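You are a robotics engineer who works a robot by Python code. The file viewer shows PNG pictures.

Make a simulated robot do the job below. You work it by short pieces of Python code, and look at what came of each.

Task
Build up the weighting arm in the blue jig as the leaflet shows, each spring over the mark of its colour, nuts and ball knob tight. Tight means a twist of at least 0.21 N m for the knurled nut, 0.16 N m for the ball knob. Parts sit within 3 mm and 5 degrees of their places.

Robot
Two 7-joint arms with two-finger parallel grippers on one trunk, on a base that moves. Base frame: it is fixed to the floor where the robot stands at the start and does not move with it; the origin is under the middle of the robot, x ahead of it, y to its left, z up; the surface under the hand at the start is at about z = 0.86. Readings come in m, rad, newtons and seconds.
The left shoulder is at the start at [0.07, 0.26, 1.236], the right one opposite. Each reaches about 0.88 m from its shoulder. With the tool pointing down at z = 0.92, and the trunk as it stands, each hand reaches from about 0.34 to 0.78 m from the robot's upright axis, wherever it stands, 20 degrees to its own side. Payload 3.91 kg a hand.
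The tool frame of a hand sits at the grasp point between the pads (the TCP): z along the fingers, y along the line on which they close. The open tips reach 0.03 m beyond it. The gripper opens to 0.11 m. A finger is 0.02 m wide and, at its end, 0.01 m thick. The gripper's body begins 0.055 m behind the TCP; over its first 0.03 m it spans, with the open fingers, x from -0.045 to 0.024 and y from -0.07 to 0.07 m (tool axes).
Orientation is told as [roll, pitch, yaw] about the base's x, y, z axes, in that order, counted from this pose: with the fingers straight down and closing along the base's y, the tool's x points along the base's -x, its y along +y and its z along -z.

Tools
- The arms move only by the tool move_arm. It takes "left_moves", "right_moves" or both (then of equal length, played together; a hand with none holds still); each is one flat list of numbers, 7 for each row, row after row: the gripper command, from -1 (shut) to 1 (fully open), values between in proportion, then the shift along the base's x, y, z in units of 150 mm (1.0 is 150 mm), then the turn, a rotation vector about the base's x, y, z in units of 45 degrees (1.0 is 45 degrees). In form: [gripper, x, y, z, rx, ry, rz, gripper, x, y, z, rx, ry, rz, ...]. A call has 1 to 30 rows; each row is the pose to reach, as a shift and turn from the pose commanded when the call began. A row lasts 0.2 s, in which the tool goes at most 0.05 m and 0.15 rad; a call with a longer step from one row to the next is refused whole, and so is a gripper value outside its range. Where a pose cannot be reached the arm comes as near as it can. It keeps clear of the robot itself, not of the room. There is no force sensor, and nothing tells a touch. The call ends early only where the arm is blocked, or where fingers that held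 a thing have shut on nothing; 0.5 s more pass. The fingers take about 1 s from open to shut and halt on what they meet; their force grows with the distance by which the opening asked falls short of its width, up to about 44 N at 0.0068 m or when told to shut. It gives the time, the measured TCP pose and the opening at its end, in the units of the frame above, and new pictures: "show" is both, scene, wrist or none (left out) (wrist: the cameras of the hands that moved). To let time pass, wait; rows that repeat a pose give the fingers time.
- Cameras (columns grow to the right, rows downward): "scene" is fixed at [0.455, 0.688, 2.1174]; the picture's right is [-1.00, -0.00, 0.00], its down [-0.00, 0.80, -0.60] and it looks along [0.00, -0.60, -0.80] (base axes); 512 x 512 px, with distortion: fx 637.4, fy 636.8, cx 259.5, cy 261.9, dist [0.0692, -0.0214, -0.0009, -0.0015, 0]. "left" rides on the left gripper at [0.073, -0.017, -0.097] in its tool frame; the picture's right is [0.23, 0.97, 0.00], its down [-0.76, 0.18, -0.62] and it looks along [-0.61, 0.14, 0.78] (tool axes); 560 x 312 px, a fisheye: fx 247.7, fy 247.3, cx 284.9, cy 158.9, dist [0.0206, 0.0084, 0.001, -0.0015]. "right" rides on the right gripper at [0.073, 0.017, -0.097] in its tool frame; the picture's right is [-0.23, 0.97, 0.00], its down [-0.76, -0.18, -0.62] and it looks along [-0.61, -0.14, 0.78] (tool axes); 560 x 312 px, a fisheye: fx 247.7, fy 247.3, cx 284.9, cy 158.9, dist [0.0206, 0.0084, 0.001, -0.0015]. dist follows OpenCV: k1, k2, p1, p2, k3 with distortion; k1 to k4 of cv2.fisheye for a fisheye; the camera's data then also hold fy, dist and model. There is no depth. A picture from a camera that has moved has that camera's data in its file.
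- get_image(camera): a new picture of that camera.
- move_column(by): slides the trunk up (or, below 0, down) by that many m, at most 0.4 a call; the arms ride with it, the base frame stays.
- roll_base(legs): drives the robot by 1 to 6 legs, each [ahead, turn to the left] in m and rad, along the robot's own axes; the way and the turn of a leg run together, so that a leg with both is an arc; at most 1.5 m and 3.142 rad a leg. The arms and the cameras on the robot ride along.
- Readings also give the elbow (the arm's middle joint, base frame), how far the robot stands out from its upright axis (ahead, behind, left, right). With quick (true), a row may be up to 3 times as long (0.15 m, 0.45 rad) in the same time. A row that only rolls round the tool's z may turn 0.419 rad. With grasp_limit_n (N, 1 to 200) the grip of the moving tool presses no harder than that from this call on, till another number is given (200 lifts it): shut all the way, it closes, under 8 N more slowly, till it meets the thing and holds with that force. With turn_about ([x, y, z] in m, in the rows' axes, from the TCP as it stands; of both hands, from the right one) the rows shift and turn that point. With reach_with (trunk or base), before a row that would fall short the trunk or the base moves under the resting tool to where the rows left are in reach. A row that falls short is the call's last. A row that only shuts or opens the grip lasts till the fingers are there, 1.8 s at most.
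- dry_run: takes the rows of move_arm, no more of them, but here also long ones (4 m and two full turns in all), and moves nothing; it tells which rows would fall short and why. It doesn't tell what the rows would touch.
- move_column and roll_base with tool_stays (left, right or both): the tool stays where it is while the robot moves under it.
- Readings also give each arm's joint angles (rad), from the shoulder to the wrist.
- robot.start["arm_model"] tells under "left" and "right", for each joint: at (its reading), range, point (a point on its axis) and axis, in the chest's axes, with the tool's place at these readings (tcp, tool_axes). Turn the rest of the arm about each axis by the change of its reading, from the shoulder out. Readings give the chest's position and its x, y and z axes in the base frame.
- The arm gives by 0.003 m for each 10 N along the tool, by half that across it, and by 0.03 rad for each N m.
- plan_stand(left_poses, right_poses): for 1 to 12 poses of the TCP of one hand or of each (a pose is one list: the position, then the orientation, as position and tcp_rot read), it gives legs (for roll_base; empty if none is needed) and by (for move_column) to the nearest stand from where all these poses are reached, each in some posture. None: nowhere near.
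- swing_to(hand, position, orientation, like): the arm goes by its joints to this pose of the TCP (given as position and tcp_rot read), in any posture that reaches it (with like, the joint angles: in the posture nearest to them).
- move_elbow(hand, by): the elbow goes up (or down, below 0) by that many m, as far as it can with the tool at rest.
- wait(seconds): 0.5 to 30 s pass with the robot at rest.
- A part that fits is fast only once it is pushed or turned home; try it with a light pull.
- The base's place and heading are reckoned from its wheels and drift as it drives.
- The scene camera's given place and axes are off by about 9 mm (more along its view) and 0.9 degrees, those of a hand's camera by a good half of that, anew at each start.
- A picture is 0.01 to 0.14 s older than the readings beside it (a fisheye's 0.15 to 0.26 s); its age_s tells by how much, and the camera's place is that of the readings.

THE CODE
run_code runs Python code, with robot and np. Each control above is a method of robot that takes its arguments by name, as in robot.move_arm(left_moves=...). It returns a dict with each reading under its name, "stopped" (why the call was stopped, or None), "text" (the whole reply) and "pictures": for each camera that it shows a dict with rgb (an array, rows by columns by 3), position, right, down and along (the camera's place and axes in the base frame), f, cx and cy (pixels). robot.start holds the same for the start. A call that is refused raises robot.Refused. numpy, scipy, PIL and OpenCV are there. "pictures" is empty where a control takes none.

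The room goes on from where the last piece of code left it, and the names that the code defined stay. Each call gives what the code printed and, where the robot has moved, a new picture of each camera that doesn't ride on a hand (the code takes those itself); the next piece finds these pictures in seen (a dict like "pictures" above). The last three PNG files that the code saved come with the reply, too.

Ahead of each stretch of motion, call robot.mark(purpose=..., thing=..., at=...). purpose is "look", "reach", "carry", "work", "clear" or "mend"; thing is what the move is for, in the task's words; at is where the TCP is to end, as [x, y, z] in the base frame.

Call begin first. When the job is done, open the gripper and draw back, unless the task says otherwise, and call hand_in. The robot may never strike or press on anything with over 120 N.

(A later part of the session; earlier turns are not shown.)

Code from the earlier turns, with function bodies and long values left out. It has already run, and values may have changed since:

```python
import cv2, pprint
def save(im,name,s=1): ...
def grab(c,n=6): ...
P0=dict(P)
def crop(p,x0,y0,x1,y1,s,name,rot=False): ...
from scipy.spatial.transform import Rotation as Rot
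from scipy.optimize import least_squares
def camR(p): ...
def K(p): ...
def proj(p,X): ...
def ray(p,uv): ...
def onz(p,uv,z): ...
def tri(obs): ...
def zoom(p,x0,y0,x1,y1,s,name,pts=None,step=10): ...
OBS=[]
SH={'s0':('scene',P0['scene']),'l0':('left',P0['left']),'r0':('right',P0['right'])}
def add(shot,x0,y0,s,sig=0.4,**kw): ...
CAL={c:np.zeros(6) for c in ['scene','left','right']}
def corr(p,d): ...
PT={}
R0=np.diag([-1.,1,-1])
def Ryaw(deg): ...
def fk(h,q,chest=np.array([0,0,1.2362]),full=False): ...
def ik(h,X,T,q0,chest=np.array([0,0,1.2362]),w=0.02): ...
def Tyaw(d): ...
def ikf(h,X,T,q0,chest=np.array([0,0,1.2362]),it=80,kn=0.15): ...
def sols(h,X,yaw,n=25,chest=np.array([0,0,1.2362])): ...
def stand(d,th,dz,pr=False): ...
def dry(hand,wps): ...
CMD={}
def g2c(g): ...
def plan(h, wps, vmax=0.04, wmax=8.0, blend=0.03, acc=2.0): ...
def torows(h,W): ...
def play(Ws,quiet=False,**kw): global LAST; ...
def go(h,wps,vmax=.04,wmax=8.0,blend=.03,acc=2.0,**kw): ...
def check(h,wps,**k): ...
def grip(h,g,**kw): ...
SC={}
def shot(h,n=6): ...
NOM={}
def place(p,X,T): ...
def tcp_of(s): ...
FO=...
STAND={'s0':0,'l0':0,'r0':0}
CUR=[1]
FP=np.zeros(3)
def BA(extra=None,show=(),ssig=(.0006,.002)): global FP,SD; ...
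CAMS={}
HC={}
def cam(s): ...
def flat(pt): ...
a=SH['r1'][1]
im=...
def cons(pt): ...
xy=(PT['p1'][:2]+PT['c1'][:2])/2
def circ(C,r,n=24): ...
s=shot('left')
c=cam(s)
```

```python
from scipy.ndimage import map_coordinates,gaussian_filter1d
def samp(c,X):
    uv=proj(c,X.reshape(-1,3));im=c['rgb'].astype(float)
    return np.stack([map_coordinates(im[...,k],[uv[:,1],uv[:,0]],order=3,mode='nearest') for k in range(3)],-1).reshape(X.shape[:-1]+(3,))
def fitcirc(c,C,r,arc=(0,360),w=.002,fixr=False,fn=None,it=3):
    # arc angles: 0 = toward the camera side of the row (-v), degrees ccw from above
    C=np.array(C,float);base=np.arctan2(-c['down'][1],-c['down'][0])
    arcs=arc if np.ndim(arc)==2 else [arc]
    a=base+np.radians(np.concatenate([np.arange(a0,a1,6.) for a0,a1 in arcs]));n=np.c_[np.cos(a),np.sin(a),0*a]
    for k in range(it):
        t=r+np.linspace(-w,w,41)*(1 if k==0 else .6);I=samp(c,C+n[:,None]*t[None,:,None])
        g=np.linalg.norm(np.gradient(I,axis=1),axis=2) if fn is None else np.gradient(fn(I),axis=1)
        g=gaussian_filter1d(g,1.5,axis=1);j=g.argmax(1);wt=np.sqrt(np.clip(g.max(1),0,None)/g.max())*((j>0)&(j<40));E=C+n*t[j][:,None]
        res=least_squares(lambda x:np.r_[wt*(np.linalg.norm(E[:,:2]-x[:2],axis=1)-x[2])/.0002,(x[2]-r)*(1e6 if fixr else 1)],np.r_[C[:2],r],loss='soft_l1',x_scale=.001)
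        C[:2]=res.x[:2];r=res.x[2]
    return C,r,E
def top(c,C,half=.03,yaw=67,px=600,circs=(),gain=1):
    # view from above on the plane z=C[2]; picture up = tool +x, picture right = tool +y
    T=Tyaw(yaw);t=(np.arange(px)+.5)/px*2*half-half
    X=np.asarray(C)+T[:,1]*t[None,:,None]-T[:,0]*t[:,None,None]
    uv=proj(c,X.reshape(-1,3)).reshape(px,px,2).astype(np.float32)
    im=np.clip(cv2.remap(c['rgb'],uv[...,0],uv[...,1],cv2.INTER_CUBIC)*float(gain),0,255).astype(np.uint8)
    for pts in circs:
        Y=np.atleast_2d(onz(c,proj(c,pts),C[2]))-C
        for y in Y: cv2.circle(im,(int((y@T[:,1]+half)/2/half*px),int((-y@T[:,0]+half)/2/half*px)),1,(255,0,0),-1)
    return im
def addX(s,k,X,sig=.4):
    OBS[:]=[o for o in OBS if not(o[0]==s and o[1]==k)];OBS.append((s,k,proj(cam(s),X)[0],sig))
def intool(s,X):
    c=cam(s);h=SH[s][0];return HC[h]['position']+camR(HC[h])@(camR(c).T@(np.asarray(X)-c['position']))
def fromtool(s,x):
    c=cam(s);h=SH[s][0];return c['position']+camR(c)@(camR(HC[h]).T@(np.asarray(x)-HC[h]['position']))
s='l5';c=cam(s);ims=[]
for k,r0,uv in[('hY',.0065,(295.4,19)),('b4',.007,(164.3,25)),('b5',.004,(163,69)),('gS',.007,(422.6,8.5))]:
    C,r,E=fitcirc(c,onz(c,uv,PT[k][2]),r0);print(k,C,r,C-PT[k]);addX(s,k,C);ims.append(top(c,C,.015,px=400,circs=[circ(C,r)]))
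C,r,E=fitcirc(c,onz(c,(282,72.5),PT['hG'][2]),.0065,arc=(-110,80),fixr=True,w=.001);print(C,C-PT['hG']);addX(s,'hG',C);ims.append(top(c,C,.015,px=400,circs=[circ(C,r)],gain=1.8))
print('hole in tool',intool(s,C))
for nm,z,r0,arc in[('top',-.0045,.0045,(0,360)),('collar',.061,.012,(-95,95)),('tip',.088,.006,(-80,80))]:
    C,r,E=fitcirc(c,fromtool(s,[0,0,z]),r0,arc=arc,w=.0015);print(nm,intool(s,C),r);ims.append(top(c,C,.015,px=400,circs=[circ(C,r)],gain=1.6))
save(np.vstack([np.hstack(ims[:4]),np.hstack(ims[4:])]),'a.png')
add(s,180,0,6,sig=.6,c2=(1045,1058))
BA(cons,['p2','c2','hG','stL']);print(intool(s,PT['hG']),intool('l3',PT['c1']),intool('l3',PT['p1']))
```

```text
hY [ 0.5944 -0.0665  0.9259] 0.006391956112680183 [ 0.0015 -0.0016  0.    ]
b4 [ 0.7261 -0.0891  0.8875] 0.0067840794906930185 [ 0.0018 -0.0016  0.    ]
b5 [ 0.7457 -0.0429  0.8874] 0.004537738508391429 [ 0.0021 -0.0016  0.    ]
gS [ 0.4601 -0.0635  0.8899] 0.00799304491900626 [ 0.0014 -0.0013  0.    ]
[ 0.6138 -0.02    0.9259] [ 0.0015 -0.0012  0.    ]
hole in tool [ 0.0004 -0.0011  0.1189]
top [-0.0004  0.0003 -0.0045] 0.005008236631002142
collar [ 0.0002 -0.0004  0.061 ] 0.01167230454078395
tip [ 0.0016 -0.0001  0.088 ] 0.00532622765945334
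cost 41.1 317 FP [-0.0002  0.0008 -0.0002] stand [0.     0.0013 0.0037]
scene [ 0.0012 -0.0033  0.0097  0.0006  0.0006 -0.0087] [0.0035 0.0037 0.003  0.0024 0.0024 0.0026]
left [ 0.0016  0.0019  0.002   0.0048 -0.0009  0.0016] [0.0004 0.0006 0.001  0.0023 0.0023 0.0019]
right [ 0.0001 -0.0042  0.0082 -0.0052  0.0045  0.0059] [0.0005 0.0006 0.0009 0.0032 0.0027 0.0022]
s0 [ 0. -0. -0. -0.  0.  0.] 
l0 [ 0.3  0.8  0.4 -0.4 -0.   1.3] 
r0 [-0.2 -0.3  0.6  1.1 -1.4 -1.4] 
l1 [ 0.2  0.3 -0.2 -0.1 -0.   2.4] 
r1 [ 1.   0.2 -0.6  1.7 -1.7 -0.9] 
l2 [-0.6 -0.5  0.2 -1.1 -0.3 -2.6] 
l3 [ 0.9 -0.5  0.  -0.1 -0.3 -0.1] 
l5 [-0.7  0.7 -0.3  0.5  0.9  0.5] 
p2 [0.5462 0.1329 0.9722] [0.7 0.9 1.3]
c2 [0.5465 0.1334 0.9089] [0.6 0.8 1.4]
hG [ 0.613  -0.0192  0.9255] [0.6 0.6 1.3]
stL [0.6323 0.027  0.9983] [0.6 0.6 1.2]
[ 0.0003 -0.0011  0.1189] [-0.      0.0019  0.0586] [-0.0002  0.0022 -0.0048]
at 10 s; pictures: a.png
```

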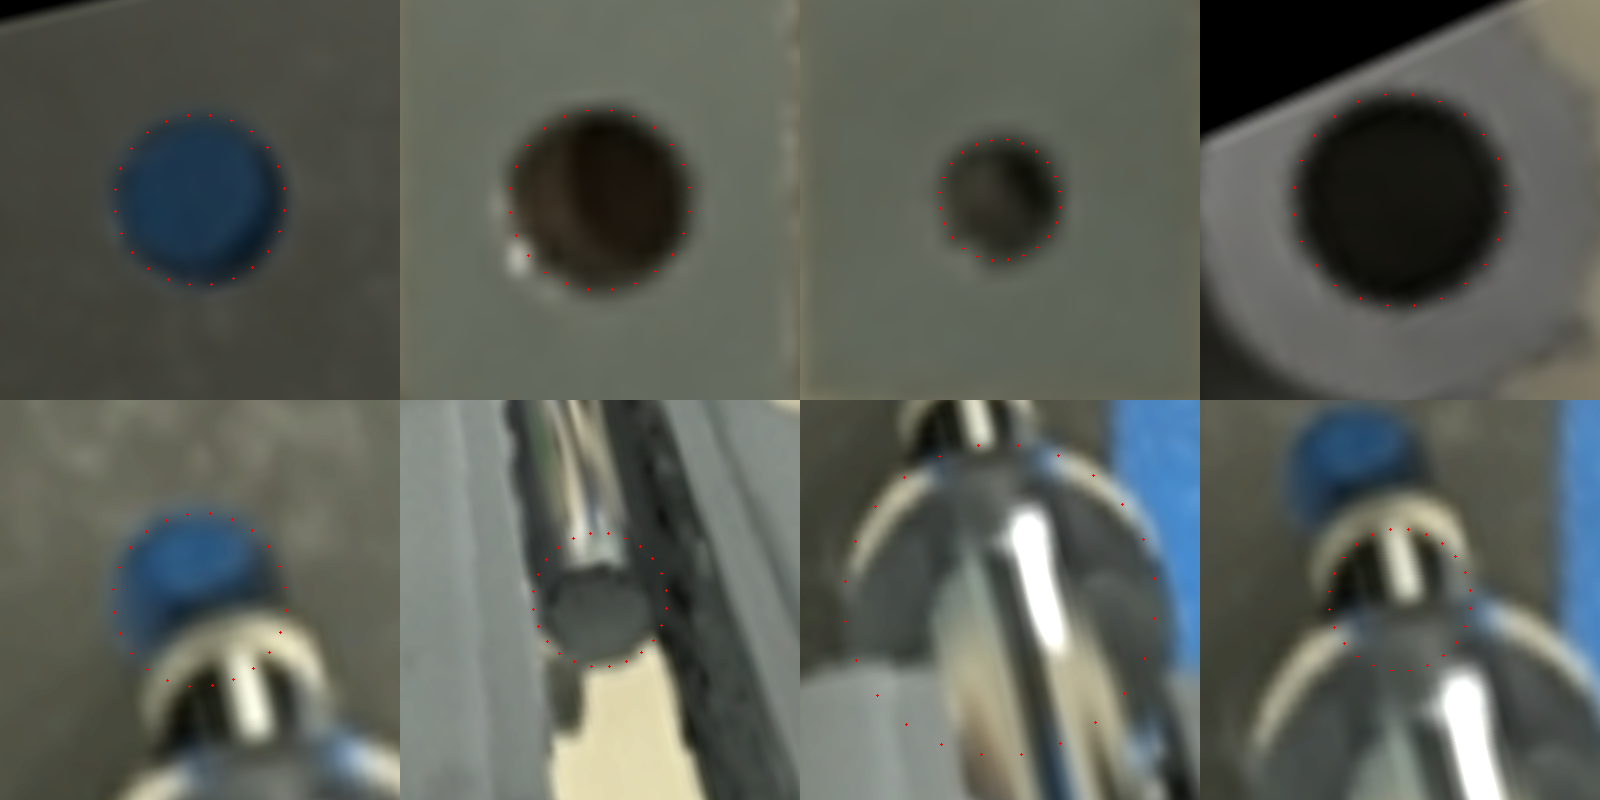

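```python
def tmove(h,d): return CMD[h][0]+Tyaw(CMD[h][1])@np.asarray(d,float)
go('left',[(tmove('left',[.0005,-.0007,.016]),)],vmax=.015)
s=shot('left');c=cam(s)
for k,r0 in[('hY',.0064),('b4',.0068),('b5',.0045)]:
    C,r,E=fitcirc(c,PT[k],r0);print(k,C,r,C-PT[k],proj(c,C));addX(s,k,C)
    print('hG in tool',intool(s,C+PT['hG']-PT[k]))
zoom(c,220,0,360,130,8,'a.png',proj(c,np.r_[circ(PT['hG'],.0064),circ(PT['hY'],.0064)]))
```

```text
left t 11.0 cmd [ 0.6127 -0.0196  1.029 ] 67.0 err mm [ 1.2 -1.  -1.2] rot [-0.06 -0.11 67.04] gap 0.0112 q [1.946, 0.164, -2.046, 1.522, -1.18, 0.386, -1.984] chest z 1.2354
shot l6
hY [ 0.5928 -0.0657  0.9255] 0.00613141978400782 [-0.0009 -0.0003  0.    ] [[299.9666  22.8076]]
hG in tool [-0.0002  0.0021  0.1028]
b4 [ 0.7216 -0.0877  0.8871] 0.00658353764903664 [-0.0037  0.0002  0.    ] [[162.9715  28.1577]]
hG in tool [0.0004 0.0049 0.1028]
b5 [ 0.741  -0.0427  0.8871] 0.004571791182382533 [-0.0035 -0.0009  0.    ] [[161.5481  73.4924]]
hG in tool [0.0013 0.0043 0.1028]
at 11 s; pictures: scene, a.png
```

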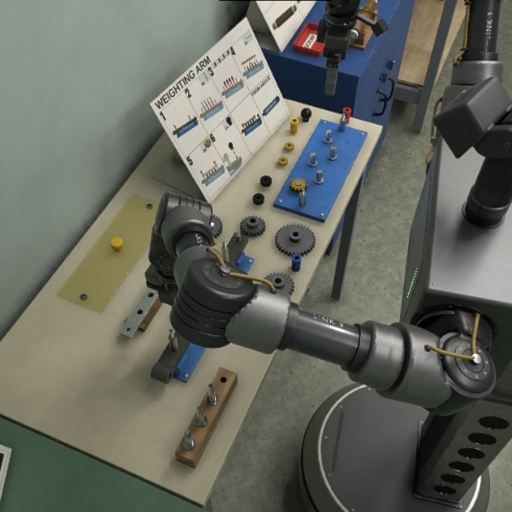

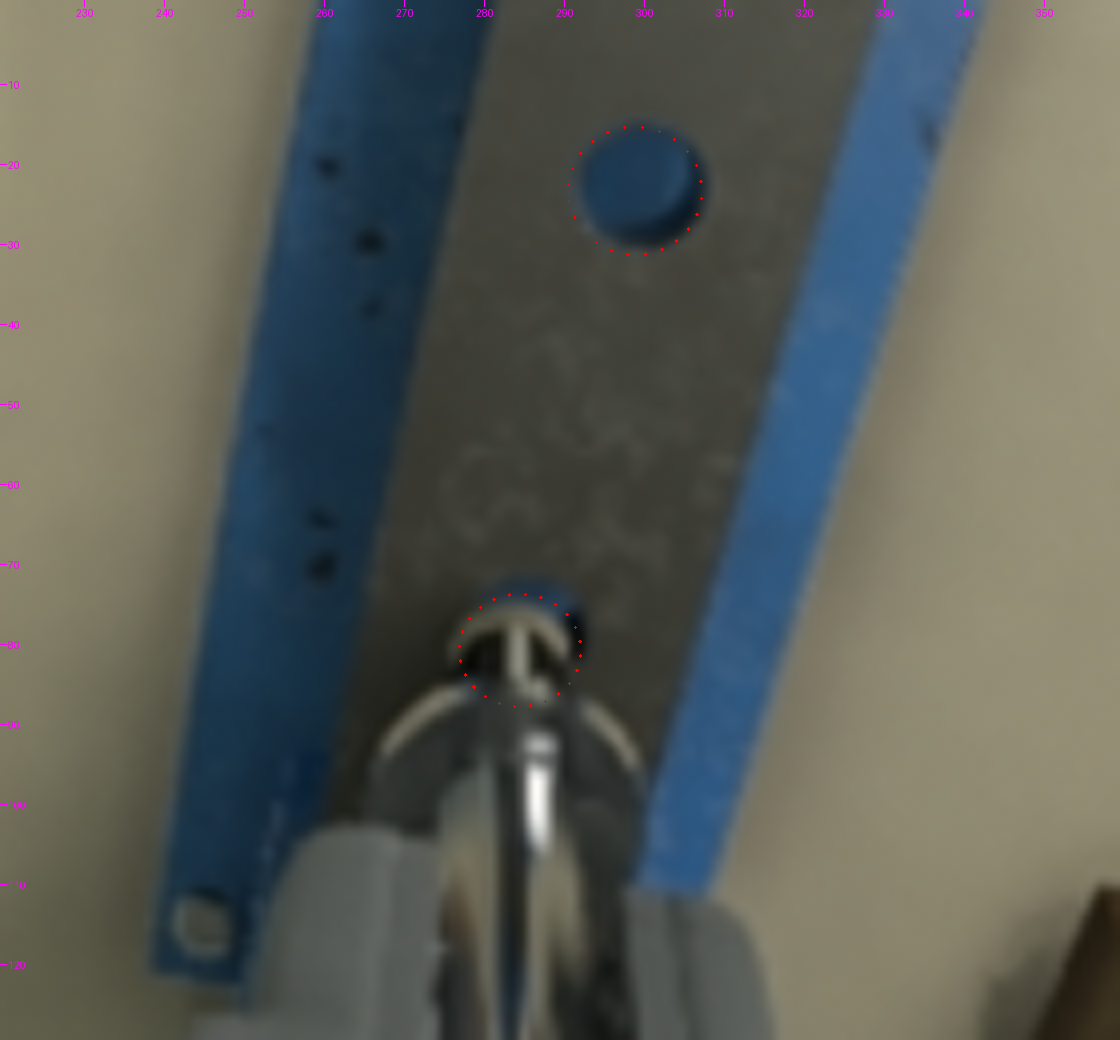

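```python
s2=shot('left');c2=cam(s2);print(np.abs(c2['rgb'].astype(int)-c['rgb']).mean(),SH[s2][1]['position'],SH['l6'][1]['position'],SH['l5'][1]['position'],SH[s2][1]['age_s'])
for k,r0 in[('hY',.0064),('b4',.0068),('b5',.0045),('gS',.008)]:
    C,r,E=fitcirc(c2,PT[k],r0,w=.004);print(k,C,r,C-PT[k],proj(c2,C))
save(np.vstack([cam('l5')['rgb'],c2['rgb']]),'a.png',2.4)
for s_ in['l2','l3','l4','l5','l6']:
    cm,y,r=SC[s_];X,T=fk('left',r['left_joint angles'],np.zeros(3));Rb=np.array(r['chest axes']).T
    print(s_,Rb@X+r['chest position']-cm,Rot.from_matrix(Rb@T@Tyaw(y).T).as_rotvec(),r['robot x, y, heading'],r['chest position'],r['chest axes'])
```

```text
shot l7
0.3788633241758242 [ 0.6023 -0.0961  1.1249] [ 0.6023 -0.0961  1.1249] [ 0.6013 -0.0953  1.1423] 0.247
hY [ 0.5928 -0.0657  0.9255] 0.006112750804352423 [-0.0009 -0.0003  0.    ] [[299.9471  22.8147]]
b4 [ 0.7216 -0.0877  0.8871] 0.006577167247424115 [-0.0037  0.0002  0.    ] [[162.9714  28.1588]]
b5 [ 0.7405 -0.0427  0.8871] 0.004509156340804607 [-0.004  -0.0009  0.    ] [[161.9039  73.3271]]
gS [ 0.4611 -0.0624  0.8895] 0.007841032831317271 [0.0018 0.0001 0.    ] [[430.7373  12.937 ]]
l2 [ 0.0007 -0.0002 -0.0002] [-0.0019 -0.0004  0.0003] [0.0378, -0.0053, -0.216] [0.0396, -0.0058, 1.2364] [[0.977, -0.2131, 0.0001], [0.2131, 0.977, 0.0003], [-0.0002, -0.0002, 1.0]]
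l3 [ 0.0014 -0.001  -0.0001] [-0.0013  0.003   0.0006] [0.0378, -0.0053, -0.216] [0.0398, -0.0055, 1.236] [[0.977, -0.2131, 0.0], [0.2131, 0.977, 0.0], [0.0, 0.0, 1.0]]
l4 [ 0.001  -0.0015 -0.0002] [ 0.0018  0.0023 -0.0009] [0.0377, -0.0053, -0.216] [0.0397, -0.0055, 1.2359] [[0.9771, -0.213, 0.0001], [0.213, 0.9771, 0.0], [-0.0001, 0.0, 1.0]]
l5 [ 0.0019 -0.0007 -0.0007] [ 0.0023 -0.0016  0.0022] [0.0377, -0.0053, -0.216] [0.0398, -0.0048, 1.2354] [[0.9771, -0.213, -0.0001], [0.213, 0.9771, 0.0001], [0.0001, -0.0001, 1.0]]
l6 [ 0.0015 -0.001  -0.0006] [ 0.002  -0.0028 -0.0012] [0.0378, -0.0053, -0.216] [0.0401, -0.0049, 1.2354] [[0.977, -0.2131, -0.0004], [0.2131, 0.977, 0.0001], [0.0004, -0.0002, 1.0]]
at 11 s; pictures: a.png
```

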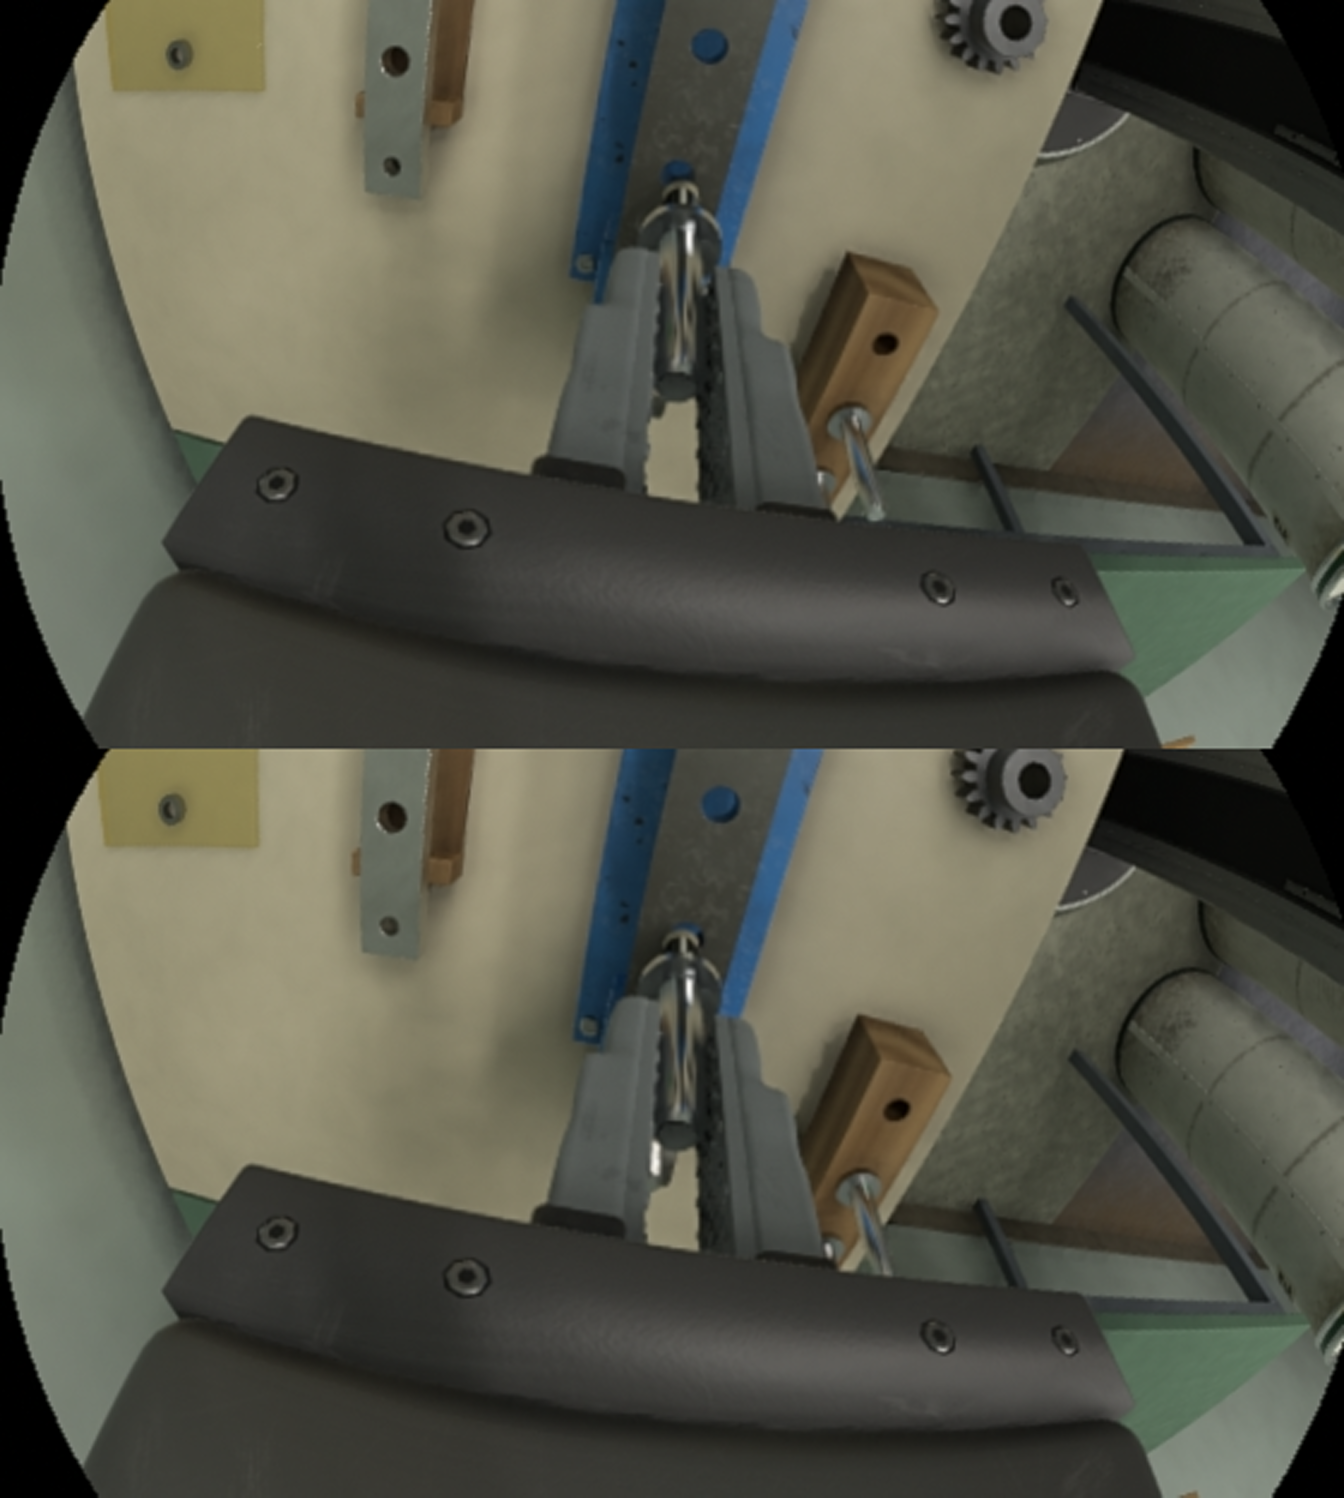

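```python
LAST=robot.wait(seconds=0.5);print(LAST['time_s'],LAST['left_position'],LAST['left_tcp_rot'])
s2=shot('left');c2=cam(s2);print(np.abs(c2['rgb'].astype(int)-c['rgb']).mean(),SH[s2][1]['position'],SH[s2][1]['age_s'])
for k,r0 in[('hY',.0064),('b4',.0068),('b5',.0045),('gS',.008)]:
    C,r,E=fitcirc(c2,PT[k],r0,w=.004);print(k,C,r,C-PT[k],proj(c2,C))
zoom(c2,220,0,360,130,8,'a.png')
```

```text
11.5 [0.6137, -0.0206, 1.0282] [-0.001, -0.002, 1.17]
shot l8
3.996957036019536 [ 0.6021 -0.096   1.1253] 0.256
hY [ 0.5924 -0.0649  0.9255] 0.006304655743222349 [-0.0012  0.0004  0.    ] [[300.4537  23.6314]]
b4 [ 0.7237 -0.0874  0.8871] 0.006706634088849734 [-0.0016  0.0006  0.    ] [[161.3252  29.0969]]
b5 [ 0.7431 -0.0414  0.8871] 0.004409150521036699 [-0.0014  0.0004  0.    ] [[160.3843  74.9627]]
gS [ 0.4583 -0.0617  0.8895] 0.007975036054447436 [-0.001   0.0008  0.    ] [[432.9674  13.6738]]
at 12 s; pictures: scene, a.png
```

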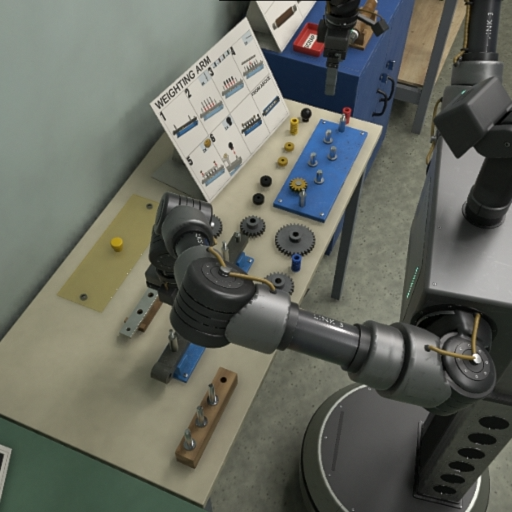

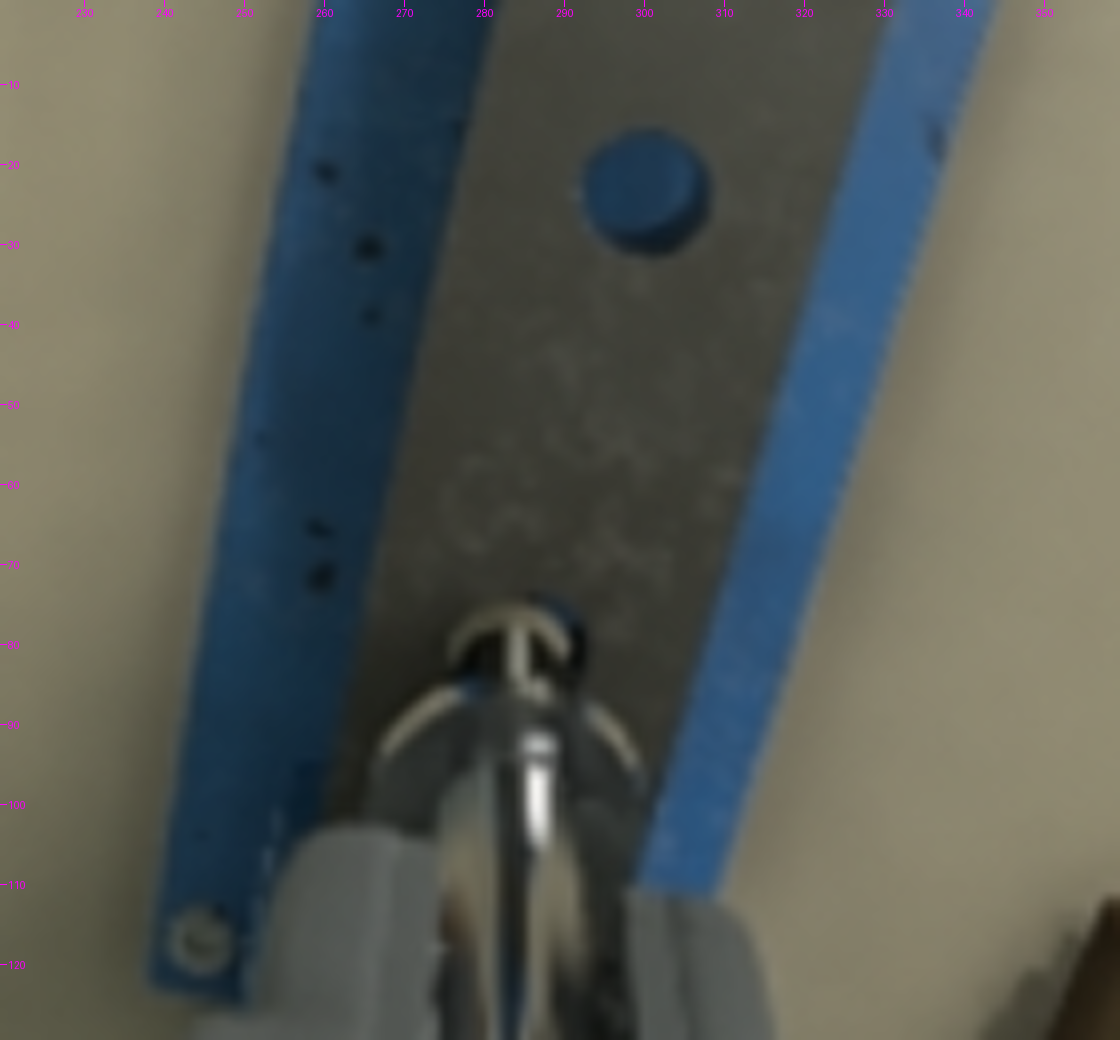

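```python
import inspect
STALE={'l1':2,'r1':2,'l2':5,'l3':5,'l5':5,'l6':6}
def BA(extra=None,show=(),ssig=(.0006,.002),quiet=False):
    global FP,STX
    cnt={}
    for o in OBS: cnt[o[1]]=cnt.get(o[1],0)+1
    names=[k for k in cnt if cnt[k]>1]
    for k in names:
        if k not in PT: PT[k]=tri([(cam(o[0]),o[2]) for o in OBS if o[1]==k])[0]
    cams=list(CAL);shots=[s for s in SH if any(o[0]==s and o[1] in names for o in OBS)]
    for s in shots: STAND.setdefault(s,CUR[0])
    so={s:[o for o in OBS if o[0]==s and o[1] in names] for s in shots}
    idx={s:[names.index(o[1]) for o in so[s]] for s in shots};uv={s:np.array([o[2] for o in so[s]]) for s in shots};sg={s:np.array([o[3] for o in so[s]])[:,None] for s in shots}
    TP={s:tcp_of(s) for s in shots if SH[s][0]!='scene'}
    nst=CUR[0];n1=21+3*nst;n0=n1+6*len(shots)
    x0=np.r_[np.concatenate([CAL[c] for c in cams]),FP,np.zeros(3*nst),np.zeros(6*len(shots)),np.concatenate([PT[k] for k in names])]
    def mk(x):
        cal={c:x[6*i:6*i+6] for i,c in enumerate(cams)};hc={h:corr(NOM[h],cal[h]) for h in NOM};out={}
        st=x[21:n1].reshape(-1,3)
        for i,s in enumerate(shots):
            c,p=SH[s];d=x[n1+6*i:n1+6*i+6]
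            q=corr(p,cal[c]) if c=='scene' else place(hc[c],TP[s][0]+d[:3],cv2.Rodrigues(d[3:])[0]@TP[s][1])
            if STAND[s]<nst:
                e=st[STAND[s]:].sum(0);q=place(q,np.r_[e[:2],0],cv2.Rodrigues(np.array([0,0,e[2]]))[0])
            q['rgb']=p['rgb'];out[s]=q
        return cal,hc,out
    def f(x):
        cal,hc,cs=mk(x);pts=x[n0:].reshape(-1,3);r=[];fp=x[18:21]
        for i,s in enumerate(shots):
            k=STALE.get(s,1 if SC.get(s) else 1.7)
            r.append(((proj(cs[s],pts[idx[s]])-uv[s])/sg[s]).ravel());r.append(x[n1+6*i:n1+6*i+6]/np.repeat(ssig,3)/[k,k,k,1.3,1.3,k])
        for c in cams: r.append(cal[c]/(np.array([.006,.006,.01,.01,.01,.01])*(1 if c=='scene' else .55)))
        for h in FO:
            if FO[h]: r.append(((proj(hc[h],[[a*(.01+fp[0]),b*(g/2+fp[1]),.03+fp[2]] for g,a,b,_ in FO[h]])-[o[3] for o in FO[h]])/.6).ravel())
        r.append(fp/[.001,.0007,.0007]);r.append((x[21:n1].reshape(-1,3)/[.002,.002,.008]).ravel())
        if extra: r.append(np.atleast_1d(extra(dict(zip(names,pts)))))
        return np.concatenate(r)
    res=least_squares(f,x0,x_scale=.001,loss='soft_l1',f_scale=2,ftol=1e-4);x=res.x
    cal,hc,cs=mk(x);CAL.update(cal);FP=x[18:21];PT.update(zip(names,x[n0:].reshape(-1,3)));CAMS.update(cs);HC.update(hc);STX=x[21:n1].reshape(-1,3)
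    s_=np.sqrt(np.diag(np.linalg.inv(res.jac.T@res.jac)))
    print('cost',round(res.cost,1),len(res.fun)-len(x),'FP',FP,'stand',x[21:n1])
    for i,c in enumerate(cams[1:],1): print(c,cal[c],s_[6*i:6*i+6])
    for i,s in enumerate(shots):
        t=''
        for o in so[s]:
            e=proj(cs[s],PT[o[1]])[0]-o[2]
            if np.linalg.norm(e)>2.5*o[3]: t+=f' res {o[1]} {np.round(e,1)}'
        if t or not quiet or i>=len(shots)-2: print(s,np.round(x[n1+6*i:n1+6*i+6]*1000,1),t)
    for k in show: i=names.index(k);print(k,PT[k],np.round(s_[n0+3*i:n0+3*i+3]*1000,1))
s='l8';c=cam(s)
for k,r0 in[('hY',.0064),('b4',.0068),('b5',.0045),('gS',.008)]:
    C,r,E=fitcirc(c,PT[k],r0,w=.003);addX(s,k,C,.3)
BA(cons,['p2','c2','p3','p4','hG','hY'])
print(intool(s,PT['hG']))
for nm,z,r0,arc in[('top',-.0045,.0045,(0,360)),('collar',.061,.012,(-95,95)),('tip',.099,.006,(-80,80))]:
    C,r,E=fitcirc(cam('l5'),fromtool('l5',[0,0,z]),r0,arc=arc,w=.001);print(nm,intool('l5',C),r)
def look(h,n=4):
    global LAST
    LAST=robot.wait(seconds=0.5);s=shot(h,n);STAND[s]=CUR[0];return s
```

```text
cost 35.4 331 FP [-0.0002  0.0008 -0.0002] stand [-0.0001  0.0014  0.0031]
left [ 0.0015  0.0022  0.0019  0.0066 -0.0002  0.0004] [0.0004 0.0006 0.001  0.0022 0.0022 0.0019]
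right [ 0.     -0.004   0.0081 -0.0042  0.0053  0.0058] [0.0004 0.0006 0.0009 0.0029 0.0025 0.0022]
s0 [-0.  0. -0. -0.  0. -0.] 
l0 [ 0.2  0.7  0.4  0.1 -0.1  0.4] 
r0 [-0.2 -0.2  0.4  0.6 -0.9 -1.1] 
l1 [-0.   0.2 -0.2  0.1  0.   1.1] 
r1 [ 0.9  0.2 -0.6  1.2 -0.8 -1.1] 
l2 [-1.8 -0.3 -0.1 -0.7 -1.1 -6.5] 
l3 [-0.1 -0.6 -0.2  0.2  0.2 -1.1] 
l5 [-2.   1.2 -1.  -0.3  0.6 -0.5] 
l6 [-0.3 -0.   3.9 -0.3 -0.2  0.6] 
l8 [-0.  -0.2 -0.1 -0.6  0.1 -0. ] 
p2 [0.5451 0.1327 0.9722] [0.9 1.  1.4]
c2 [0.5454 0.1332 0.9088] [0.8 0.9 1.5]
p3 [0.5647 0.1791 0.9722] [1.  1.1 1.4]
p4 [0.5838 0.2239 0.9722] [1.3 1.3 1.4]
hG [ 0.6117 -0.0192  0.9257] [0.6 0.7 1.3]
hY [ 0.5924 -0.0654  0.9257] [0.6 0.7 1.3]
[-0.0006  0.0025  0.1028]
top [-0.0004  0.0003 -0.0045] 0.005013620649351792
collar [-0.0003  0.0001  0.061 ] 0.01233393900950519
tip [-0.0005  0.0003  0.099 ] 0.006377532193223208
at 12 s; pictures: none, as the robot has not moved
```

```python
go('left',[(tmove('left',[0,.0021,.0005]),),(tmove('left',[0,.0021,.0405]),)],vmax=.007,blend=.001)
s=look('left');c=cam(s)
zoom(c,180,0,400,200,5,'a.png',proj(c,np.r_[circ(PT['hG'],.012),circ(PT['hY'],.0064)]))
```

```text
left t 13.4 cmd [ 0.6108 -0.0188  0.9885] 67.0 err mm [ 0.9 -0.5 -0.7] rot [-0.23 -0.29 67.04] gap 0.0112 q [1.874, 0.166, -2.063, 1.531, -1.143, 0.312, -1.969] chest z 1.2354
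shot l9
at 14 s; pictures: scene, a.png
```

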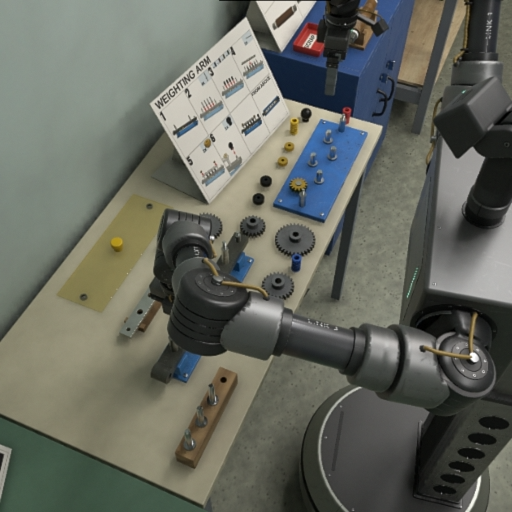

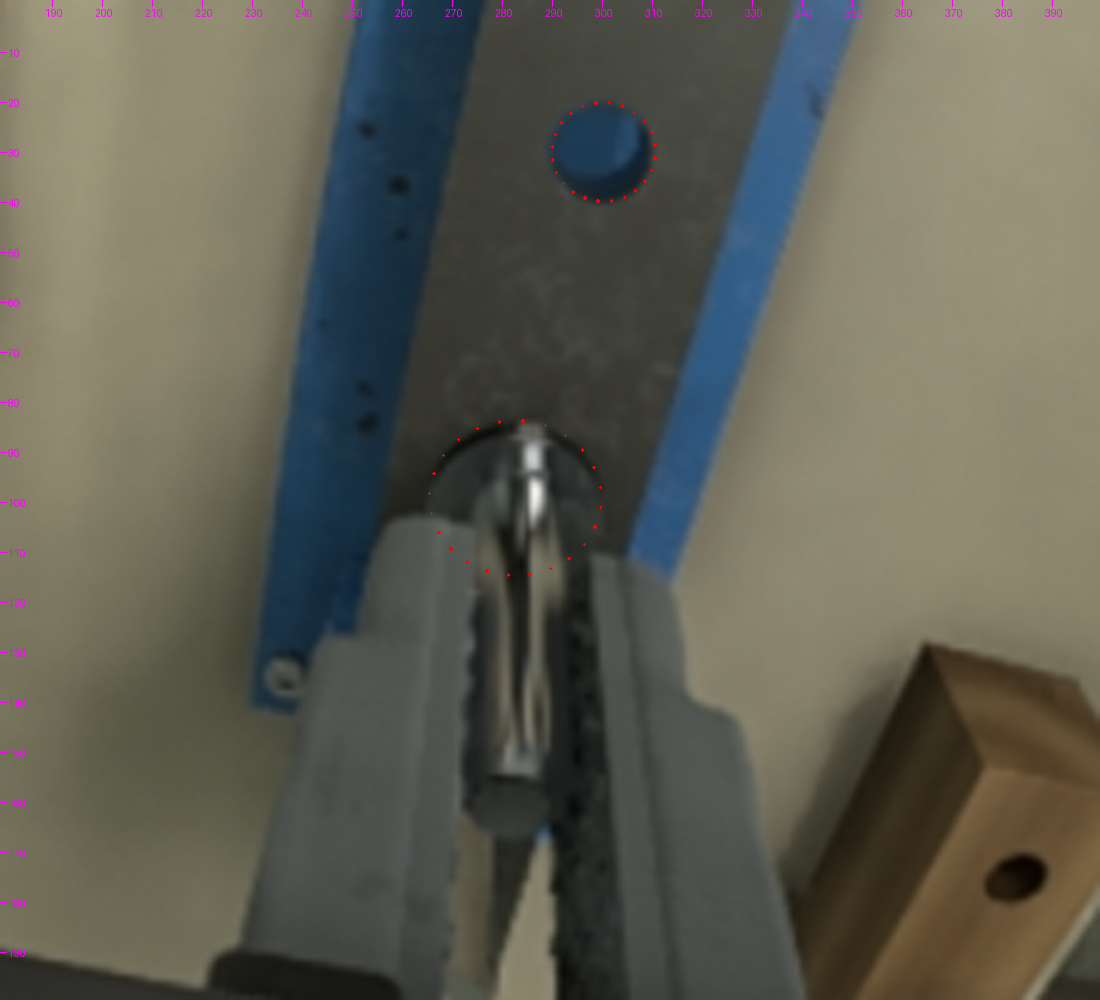

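```python
C,r,E=fitcirc(c,PT['hY'],.0064);addX('l9','hY',C,.3);print(C-PT['hY'],r)
OFF={'left':np.array([.0008,-.0005])}
robot.mark(purpose='clear',thing='first plunger',at=[*map(float,CMD['left'][0][:2]),1.05])
grip('left',.032)
s=shot('left');c=cam(s);zoom(c,200,60,380,200,4,'b.png',proj(c,np.r_[circ(PT['hG'],.012),circ(PT['hG']+[0,0,.066],.005)]))
xy=(PT['p2'][:2]+PT['c2'][:2])/2-OFF['left']
robot.mark(purpose='reach',thing='second plunger',at=[*map(float,xy),0.968])
go('left',[(np.r_[CMD['left'][0][:2],1.055],),(np.r_[xy,1.045],),(np.r_[xy,.968],)],vmax=.035,blend=.028)
s=look('left');c=cam(s)
def plunger_in_tool(s,name='a.png'):
    c=cam(s);ims=[];out=[]
    for nm,z,r0,arc in[('top',-.0045,.005,(0,360)),('collar',.060,.012,(-130,110))]:
        C,r,E=fitcirc(c,fromtool(s,[0,0,z]),r0,arc=arc,w=.002);print(nm,intool(s,C),round(r,4),C);ims.append(top(c,C,.025,px=400,circs=[circ(C,r),fromtool(s,[0,0,z])],gain=1.5));out.append(C)
    save(np.hstack(ims),name);return out
plunger_in_tool(s);save(c['rgb'],'c.png',2)
```

```text
[0.0003 0.0001 0.    ] 0.006295925828175099
left t 14.4 cmd [ 0.6108 -0.0188  0.9885] 67.0 err mm [ 1.  -1.  -0.8] rot [ 0.11  0.06 66.98] gap 0.0325 q [1.873, 0.162, -2.065, 1.52, -1.143, 0.323, -1.977] chest z 1.2354
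shot l10
left t 17.2 cmd [0.5445 0.1334 0.968 ] 67.0 err mm [ 1.1 -0.3 -0.6] rot [ 0.    0.   66.98] gap 0.0325 q [1.897, 0.578, -2.096, 2.058, -1.145, 0.086, -1.902] chest z 1.2357
shot l11
top [-0.0011 -0.0006 -0.0045] 0.0056 [0.546  0.134  0.9722]
collar [-0.0025 -0.0004  0.06  ] 0.0122 [0.5464 0.1354 0.9077]
at 18 s; pictures: scene, b.png, a.png, c.png
```

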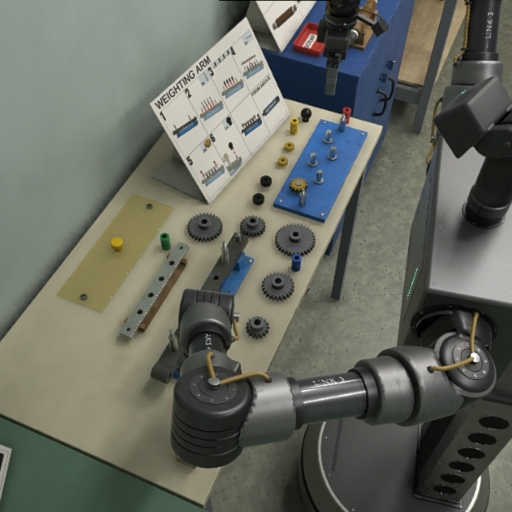

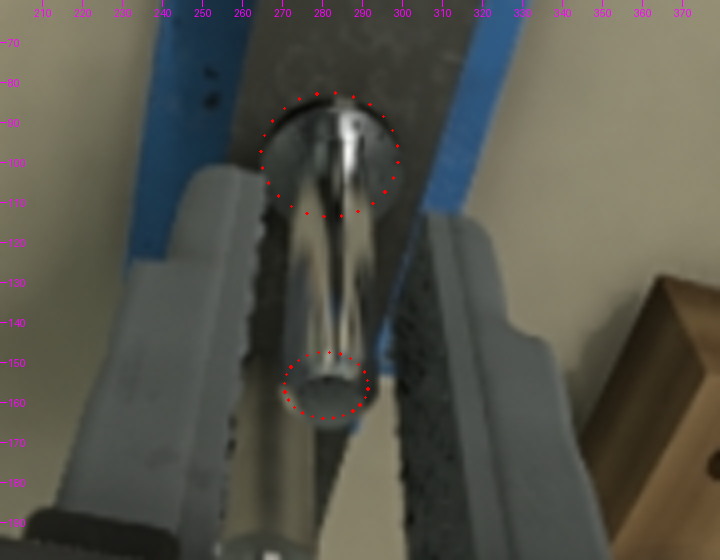

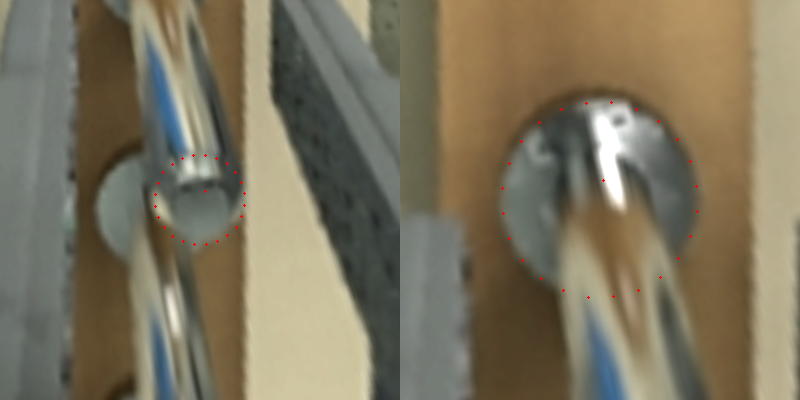

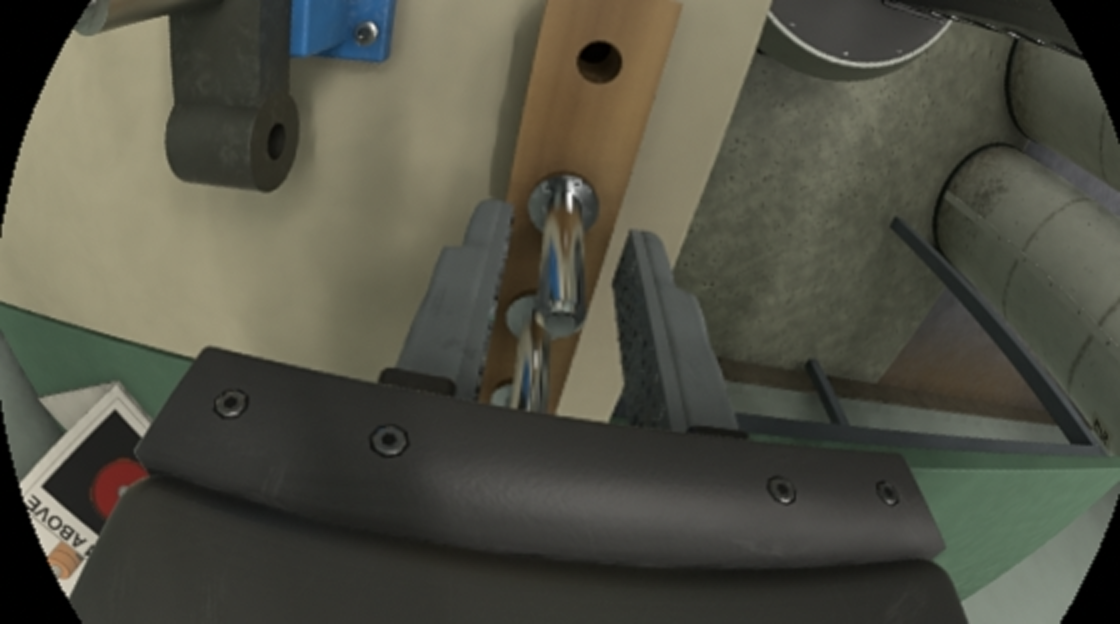

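```python
VV=(PT['hG']-PT['hB']);VV[2]=0;VV/=np.linalg.norm(VV);UU=np.array([VV[1],-VV[0],0]);print(np.degrees(np.arctan2(VV[1],VV[0])))
def carry_plunger(k,what,dx=0):
    grip('left',0,grasp_limit_n=20)
    xy=PT[k][:2]-OFF['left']+dx*VV[:2]
    robot.mark(purpose='carry',thing=what,at=[*map(float,xy),0.988])
    go('left',[(np.r_[CMD['left'][0][:2],1.05],),(np.r_[xy,1.05]-.06*UU+.012*VV,),(np.r_[xy,1.045],),(np.r_[xy,1.033],)],vmax=.035,blend=[.025,.04,.008])
    return look('left')
def hole_in_tool(s,k,kn=None):
    c=cam(s);ims=[]
    if kn:
        C,r,E=fitcirc(c,PT[kn],.0064,w=.003);addX(s,kn,C,.3);print(kn,C-PT[kn],r,'hole by neighbour',intool(s,C+PT[k]-PT[kn]));ims.append(top(c,C,.015,px=400,circs=[circ(C,r)],gain=1.5));H=C+PT[k]-PT[kn]
    else: H=PT[k]
    ims.append(top(c,H,.015,px=400,circs=[circ(H,.0064)],gain=1.8))
    for nm,z,r0,arc,fn in[('collar',.061,.0123,(-80,70),lambda I:-I[...,0]),('tip',.099,.0064,(-80,70),lambda I:-I[...,0])]:
        C,r,E=fitcirc(c,fromtool(s,[-.001,0,z]),r0,arc=arc,w=.003,fn=fn,fixr=True);print(nm,intool(s,C),r);ims.append(top(c,C,.015,px=400,circs=[circ(C,r)],gain=1.5))
    save(np.hstack(ims),'a.png');d=intool(s,H)-intool(s,C);print('delta',d);return d
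s=carry_plunger('hY','second plunger to the hole at the yellow mark',-.0015)
d=hole_in_tool(s,'hY','hR');save(cam(s)['rgb'],'c.png',2)
```

```text
67.28662445546018
left t 19.4 cmd [0.5445 0.1334 0.968 ] 67.0 err mm [ 1.1  0.1 -0.8] rot [ 0.    0.   66.98] gap 0.0116 q [1.895, 0.579, -2.096, 2.058, -1.147, 0.086, -1.902] chest z 1.2357
left t 22.1 cmd [ 0.591  -0.0663  1.033 ] 67.0 err mm [-0.3  0.1 -0.2] rot [ 0.11 -0.06 66.98] gap 0.0115 q [1.946, 0.065, -2.012, 1.491, -1.187, 0.407, -1.906] chest z 1.2353
shot l12
hR [ 0.0008 -0.0001  0.    ] 0.006336452521620792 hole by neighbour [-0.0013 -0.0014  0.1075]
collar [-0.0014 -0.0001  0.061 ] 0.012300010455139542
tip [-0.0018 -0.0002  0.099 ] 0.006400022274566656
delta [ 0.0005 -0.0012  0.0085]
at 23 s; pictures: scene, a.png, c.png
```

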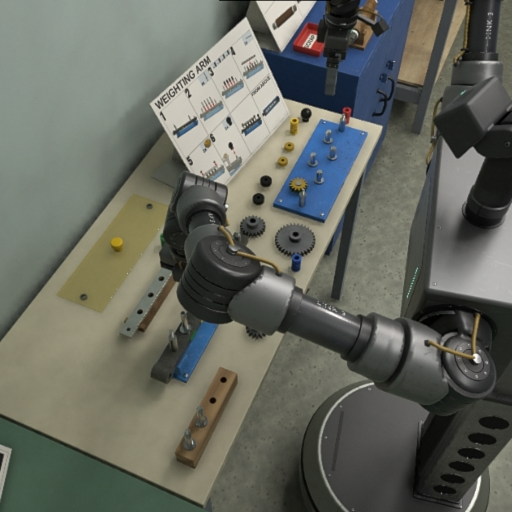

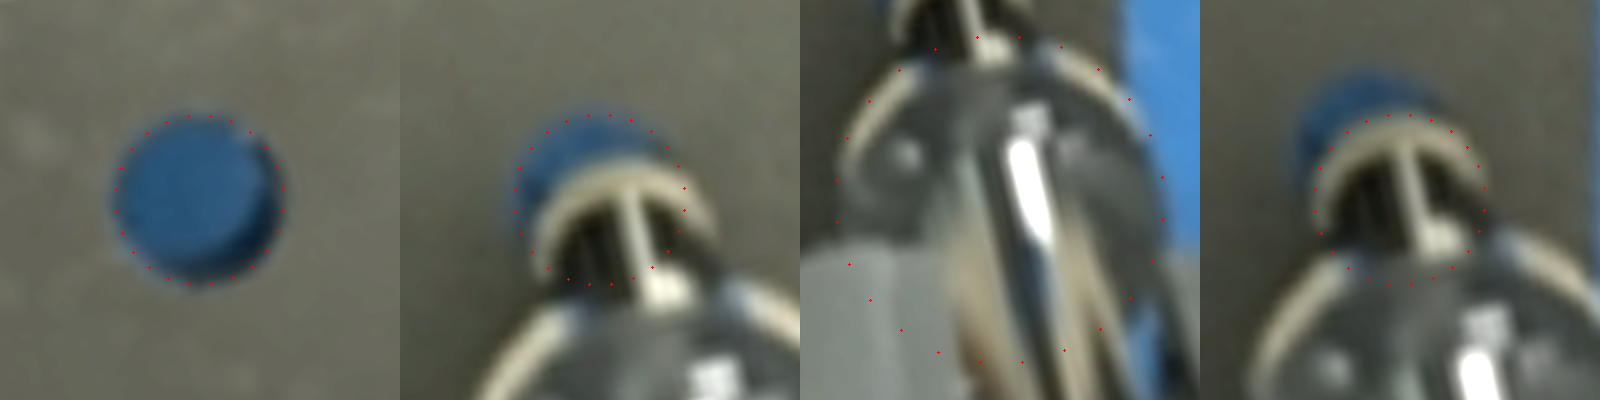

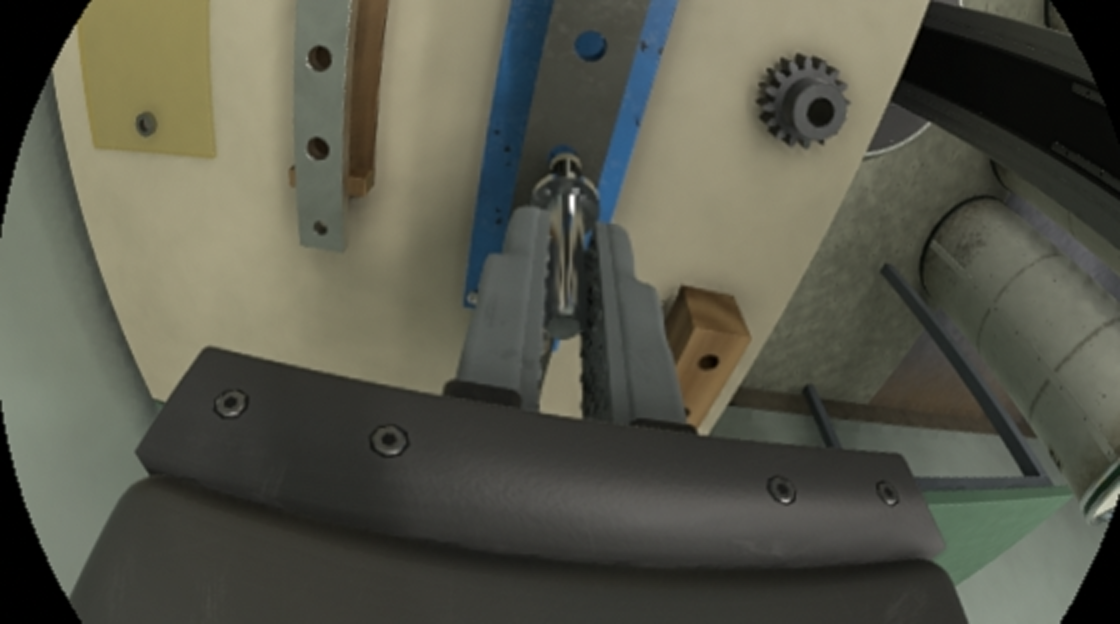

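```python
c=cam(s)
for k,r0 in[('b3',.0068),('b4',.0068),('b5',.0045),('gS',.008)]:
    C,r,E=fitcirc(c,PT[k],r0,w=.003);addX(s,k,C,.3);print(k,C-PT[k])
go('left',[(tmove('left',[.0004,-.0007,.004]),),(tmove('left',[.0004,-.0005,.0447]),)],vmax=.008,blend=.001)
s=look('left');c=cam(s)
C,r,E=fitcirc(c,PT['hR'],.0064);addX(s,'hR',C,.3);print(C-PT['hR'],r)
zoom(c,180,0,400,200,4,'a.png',proj(c,np.r_[circ(PT['hY'],.012),circ(PT['hR'],.0064)]))
```

```text
b3 [0.0011 0.     0.    ]
b4 [ 0.0013 -0.0001  0.    ]
b5 [0.0015 0.     0.    ]
gS [ 0.0008 -0.0001  0.    ]
left t 24.3 cmd [ 0.5913 -0.0668  0.9883] 67.0 err mm [1.8 0.2 1.1] rot [ 0.06 -0.34 66.98] gap 0.0115 q [1.868, 0.049, -2.044, 1.471, -1.148, 0.339, -1.906] chest z 1.2353
shot l13
[0.0001 0.0004 0.    ] 0.006337497704318627
at 25 s; pictures: scene, a.png
```

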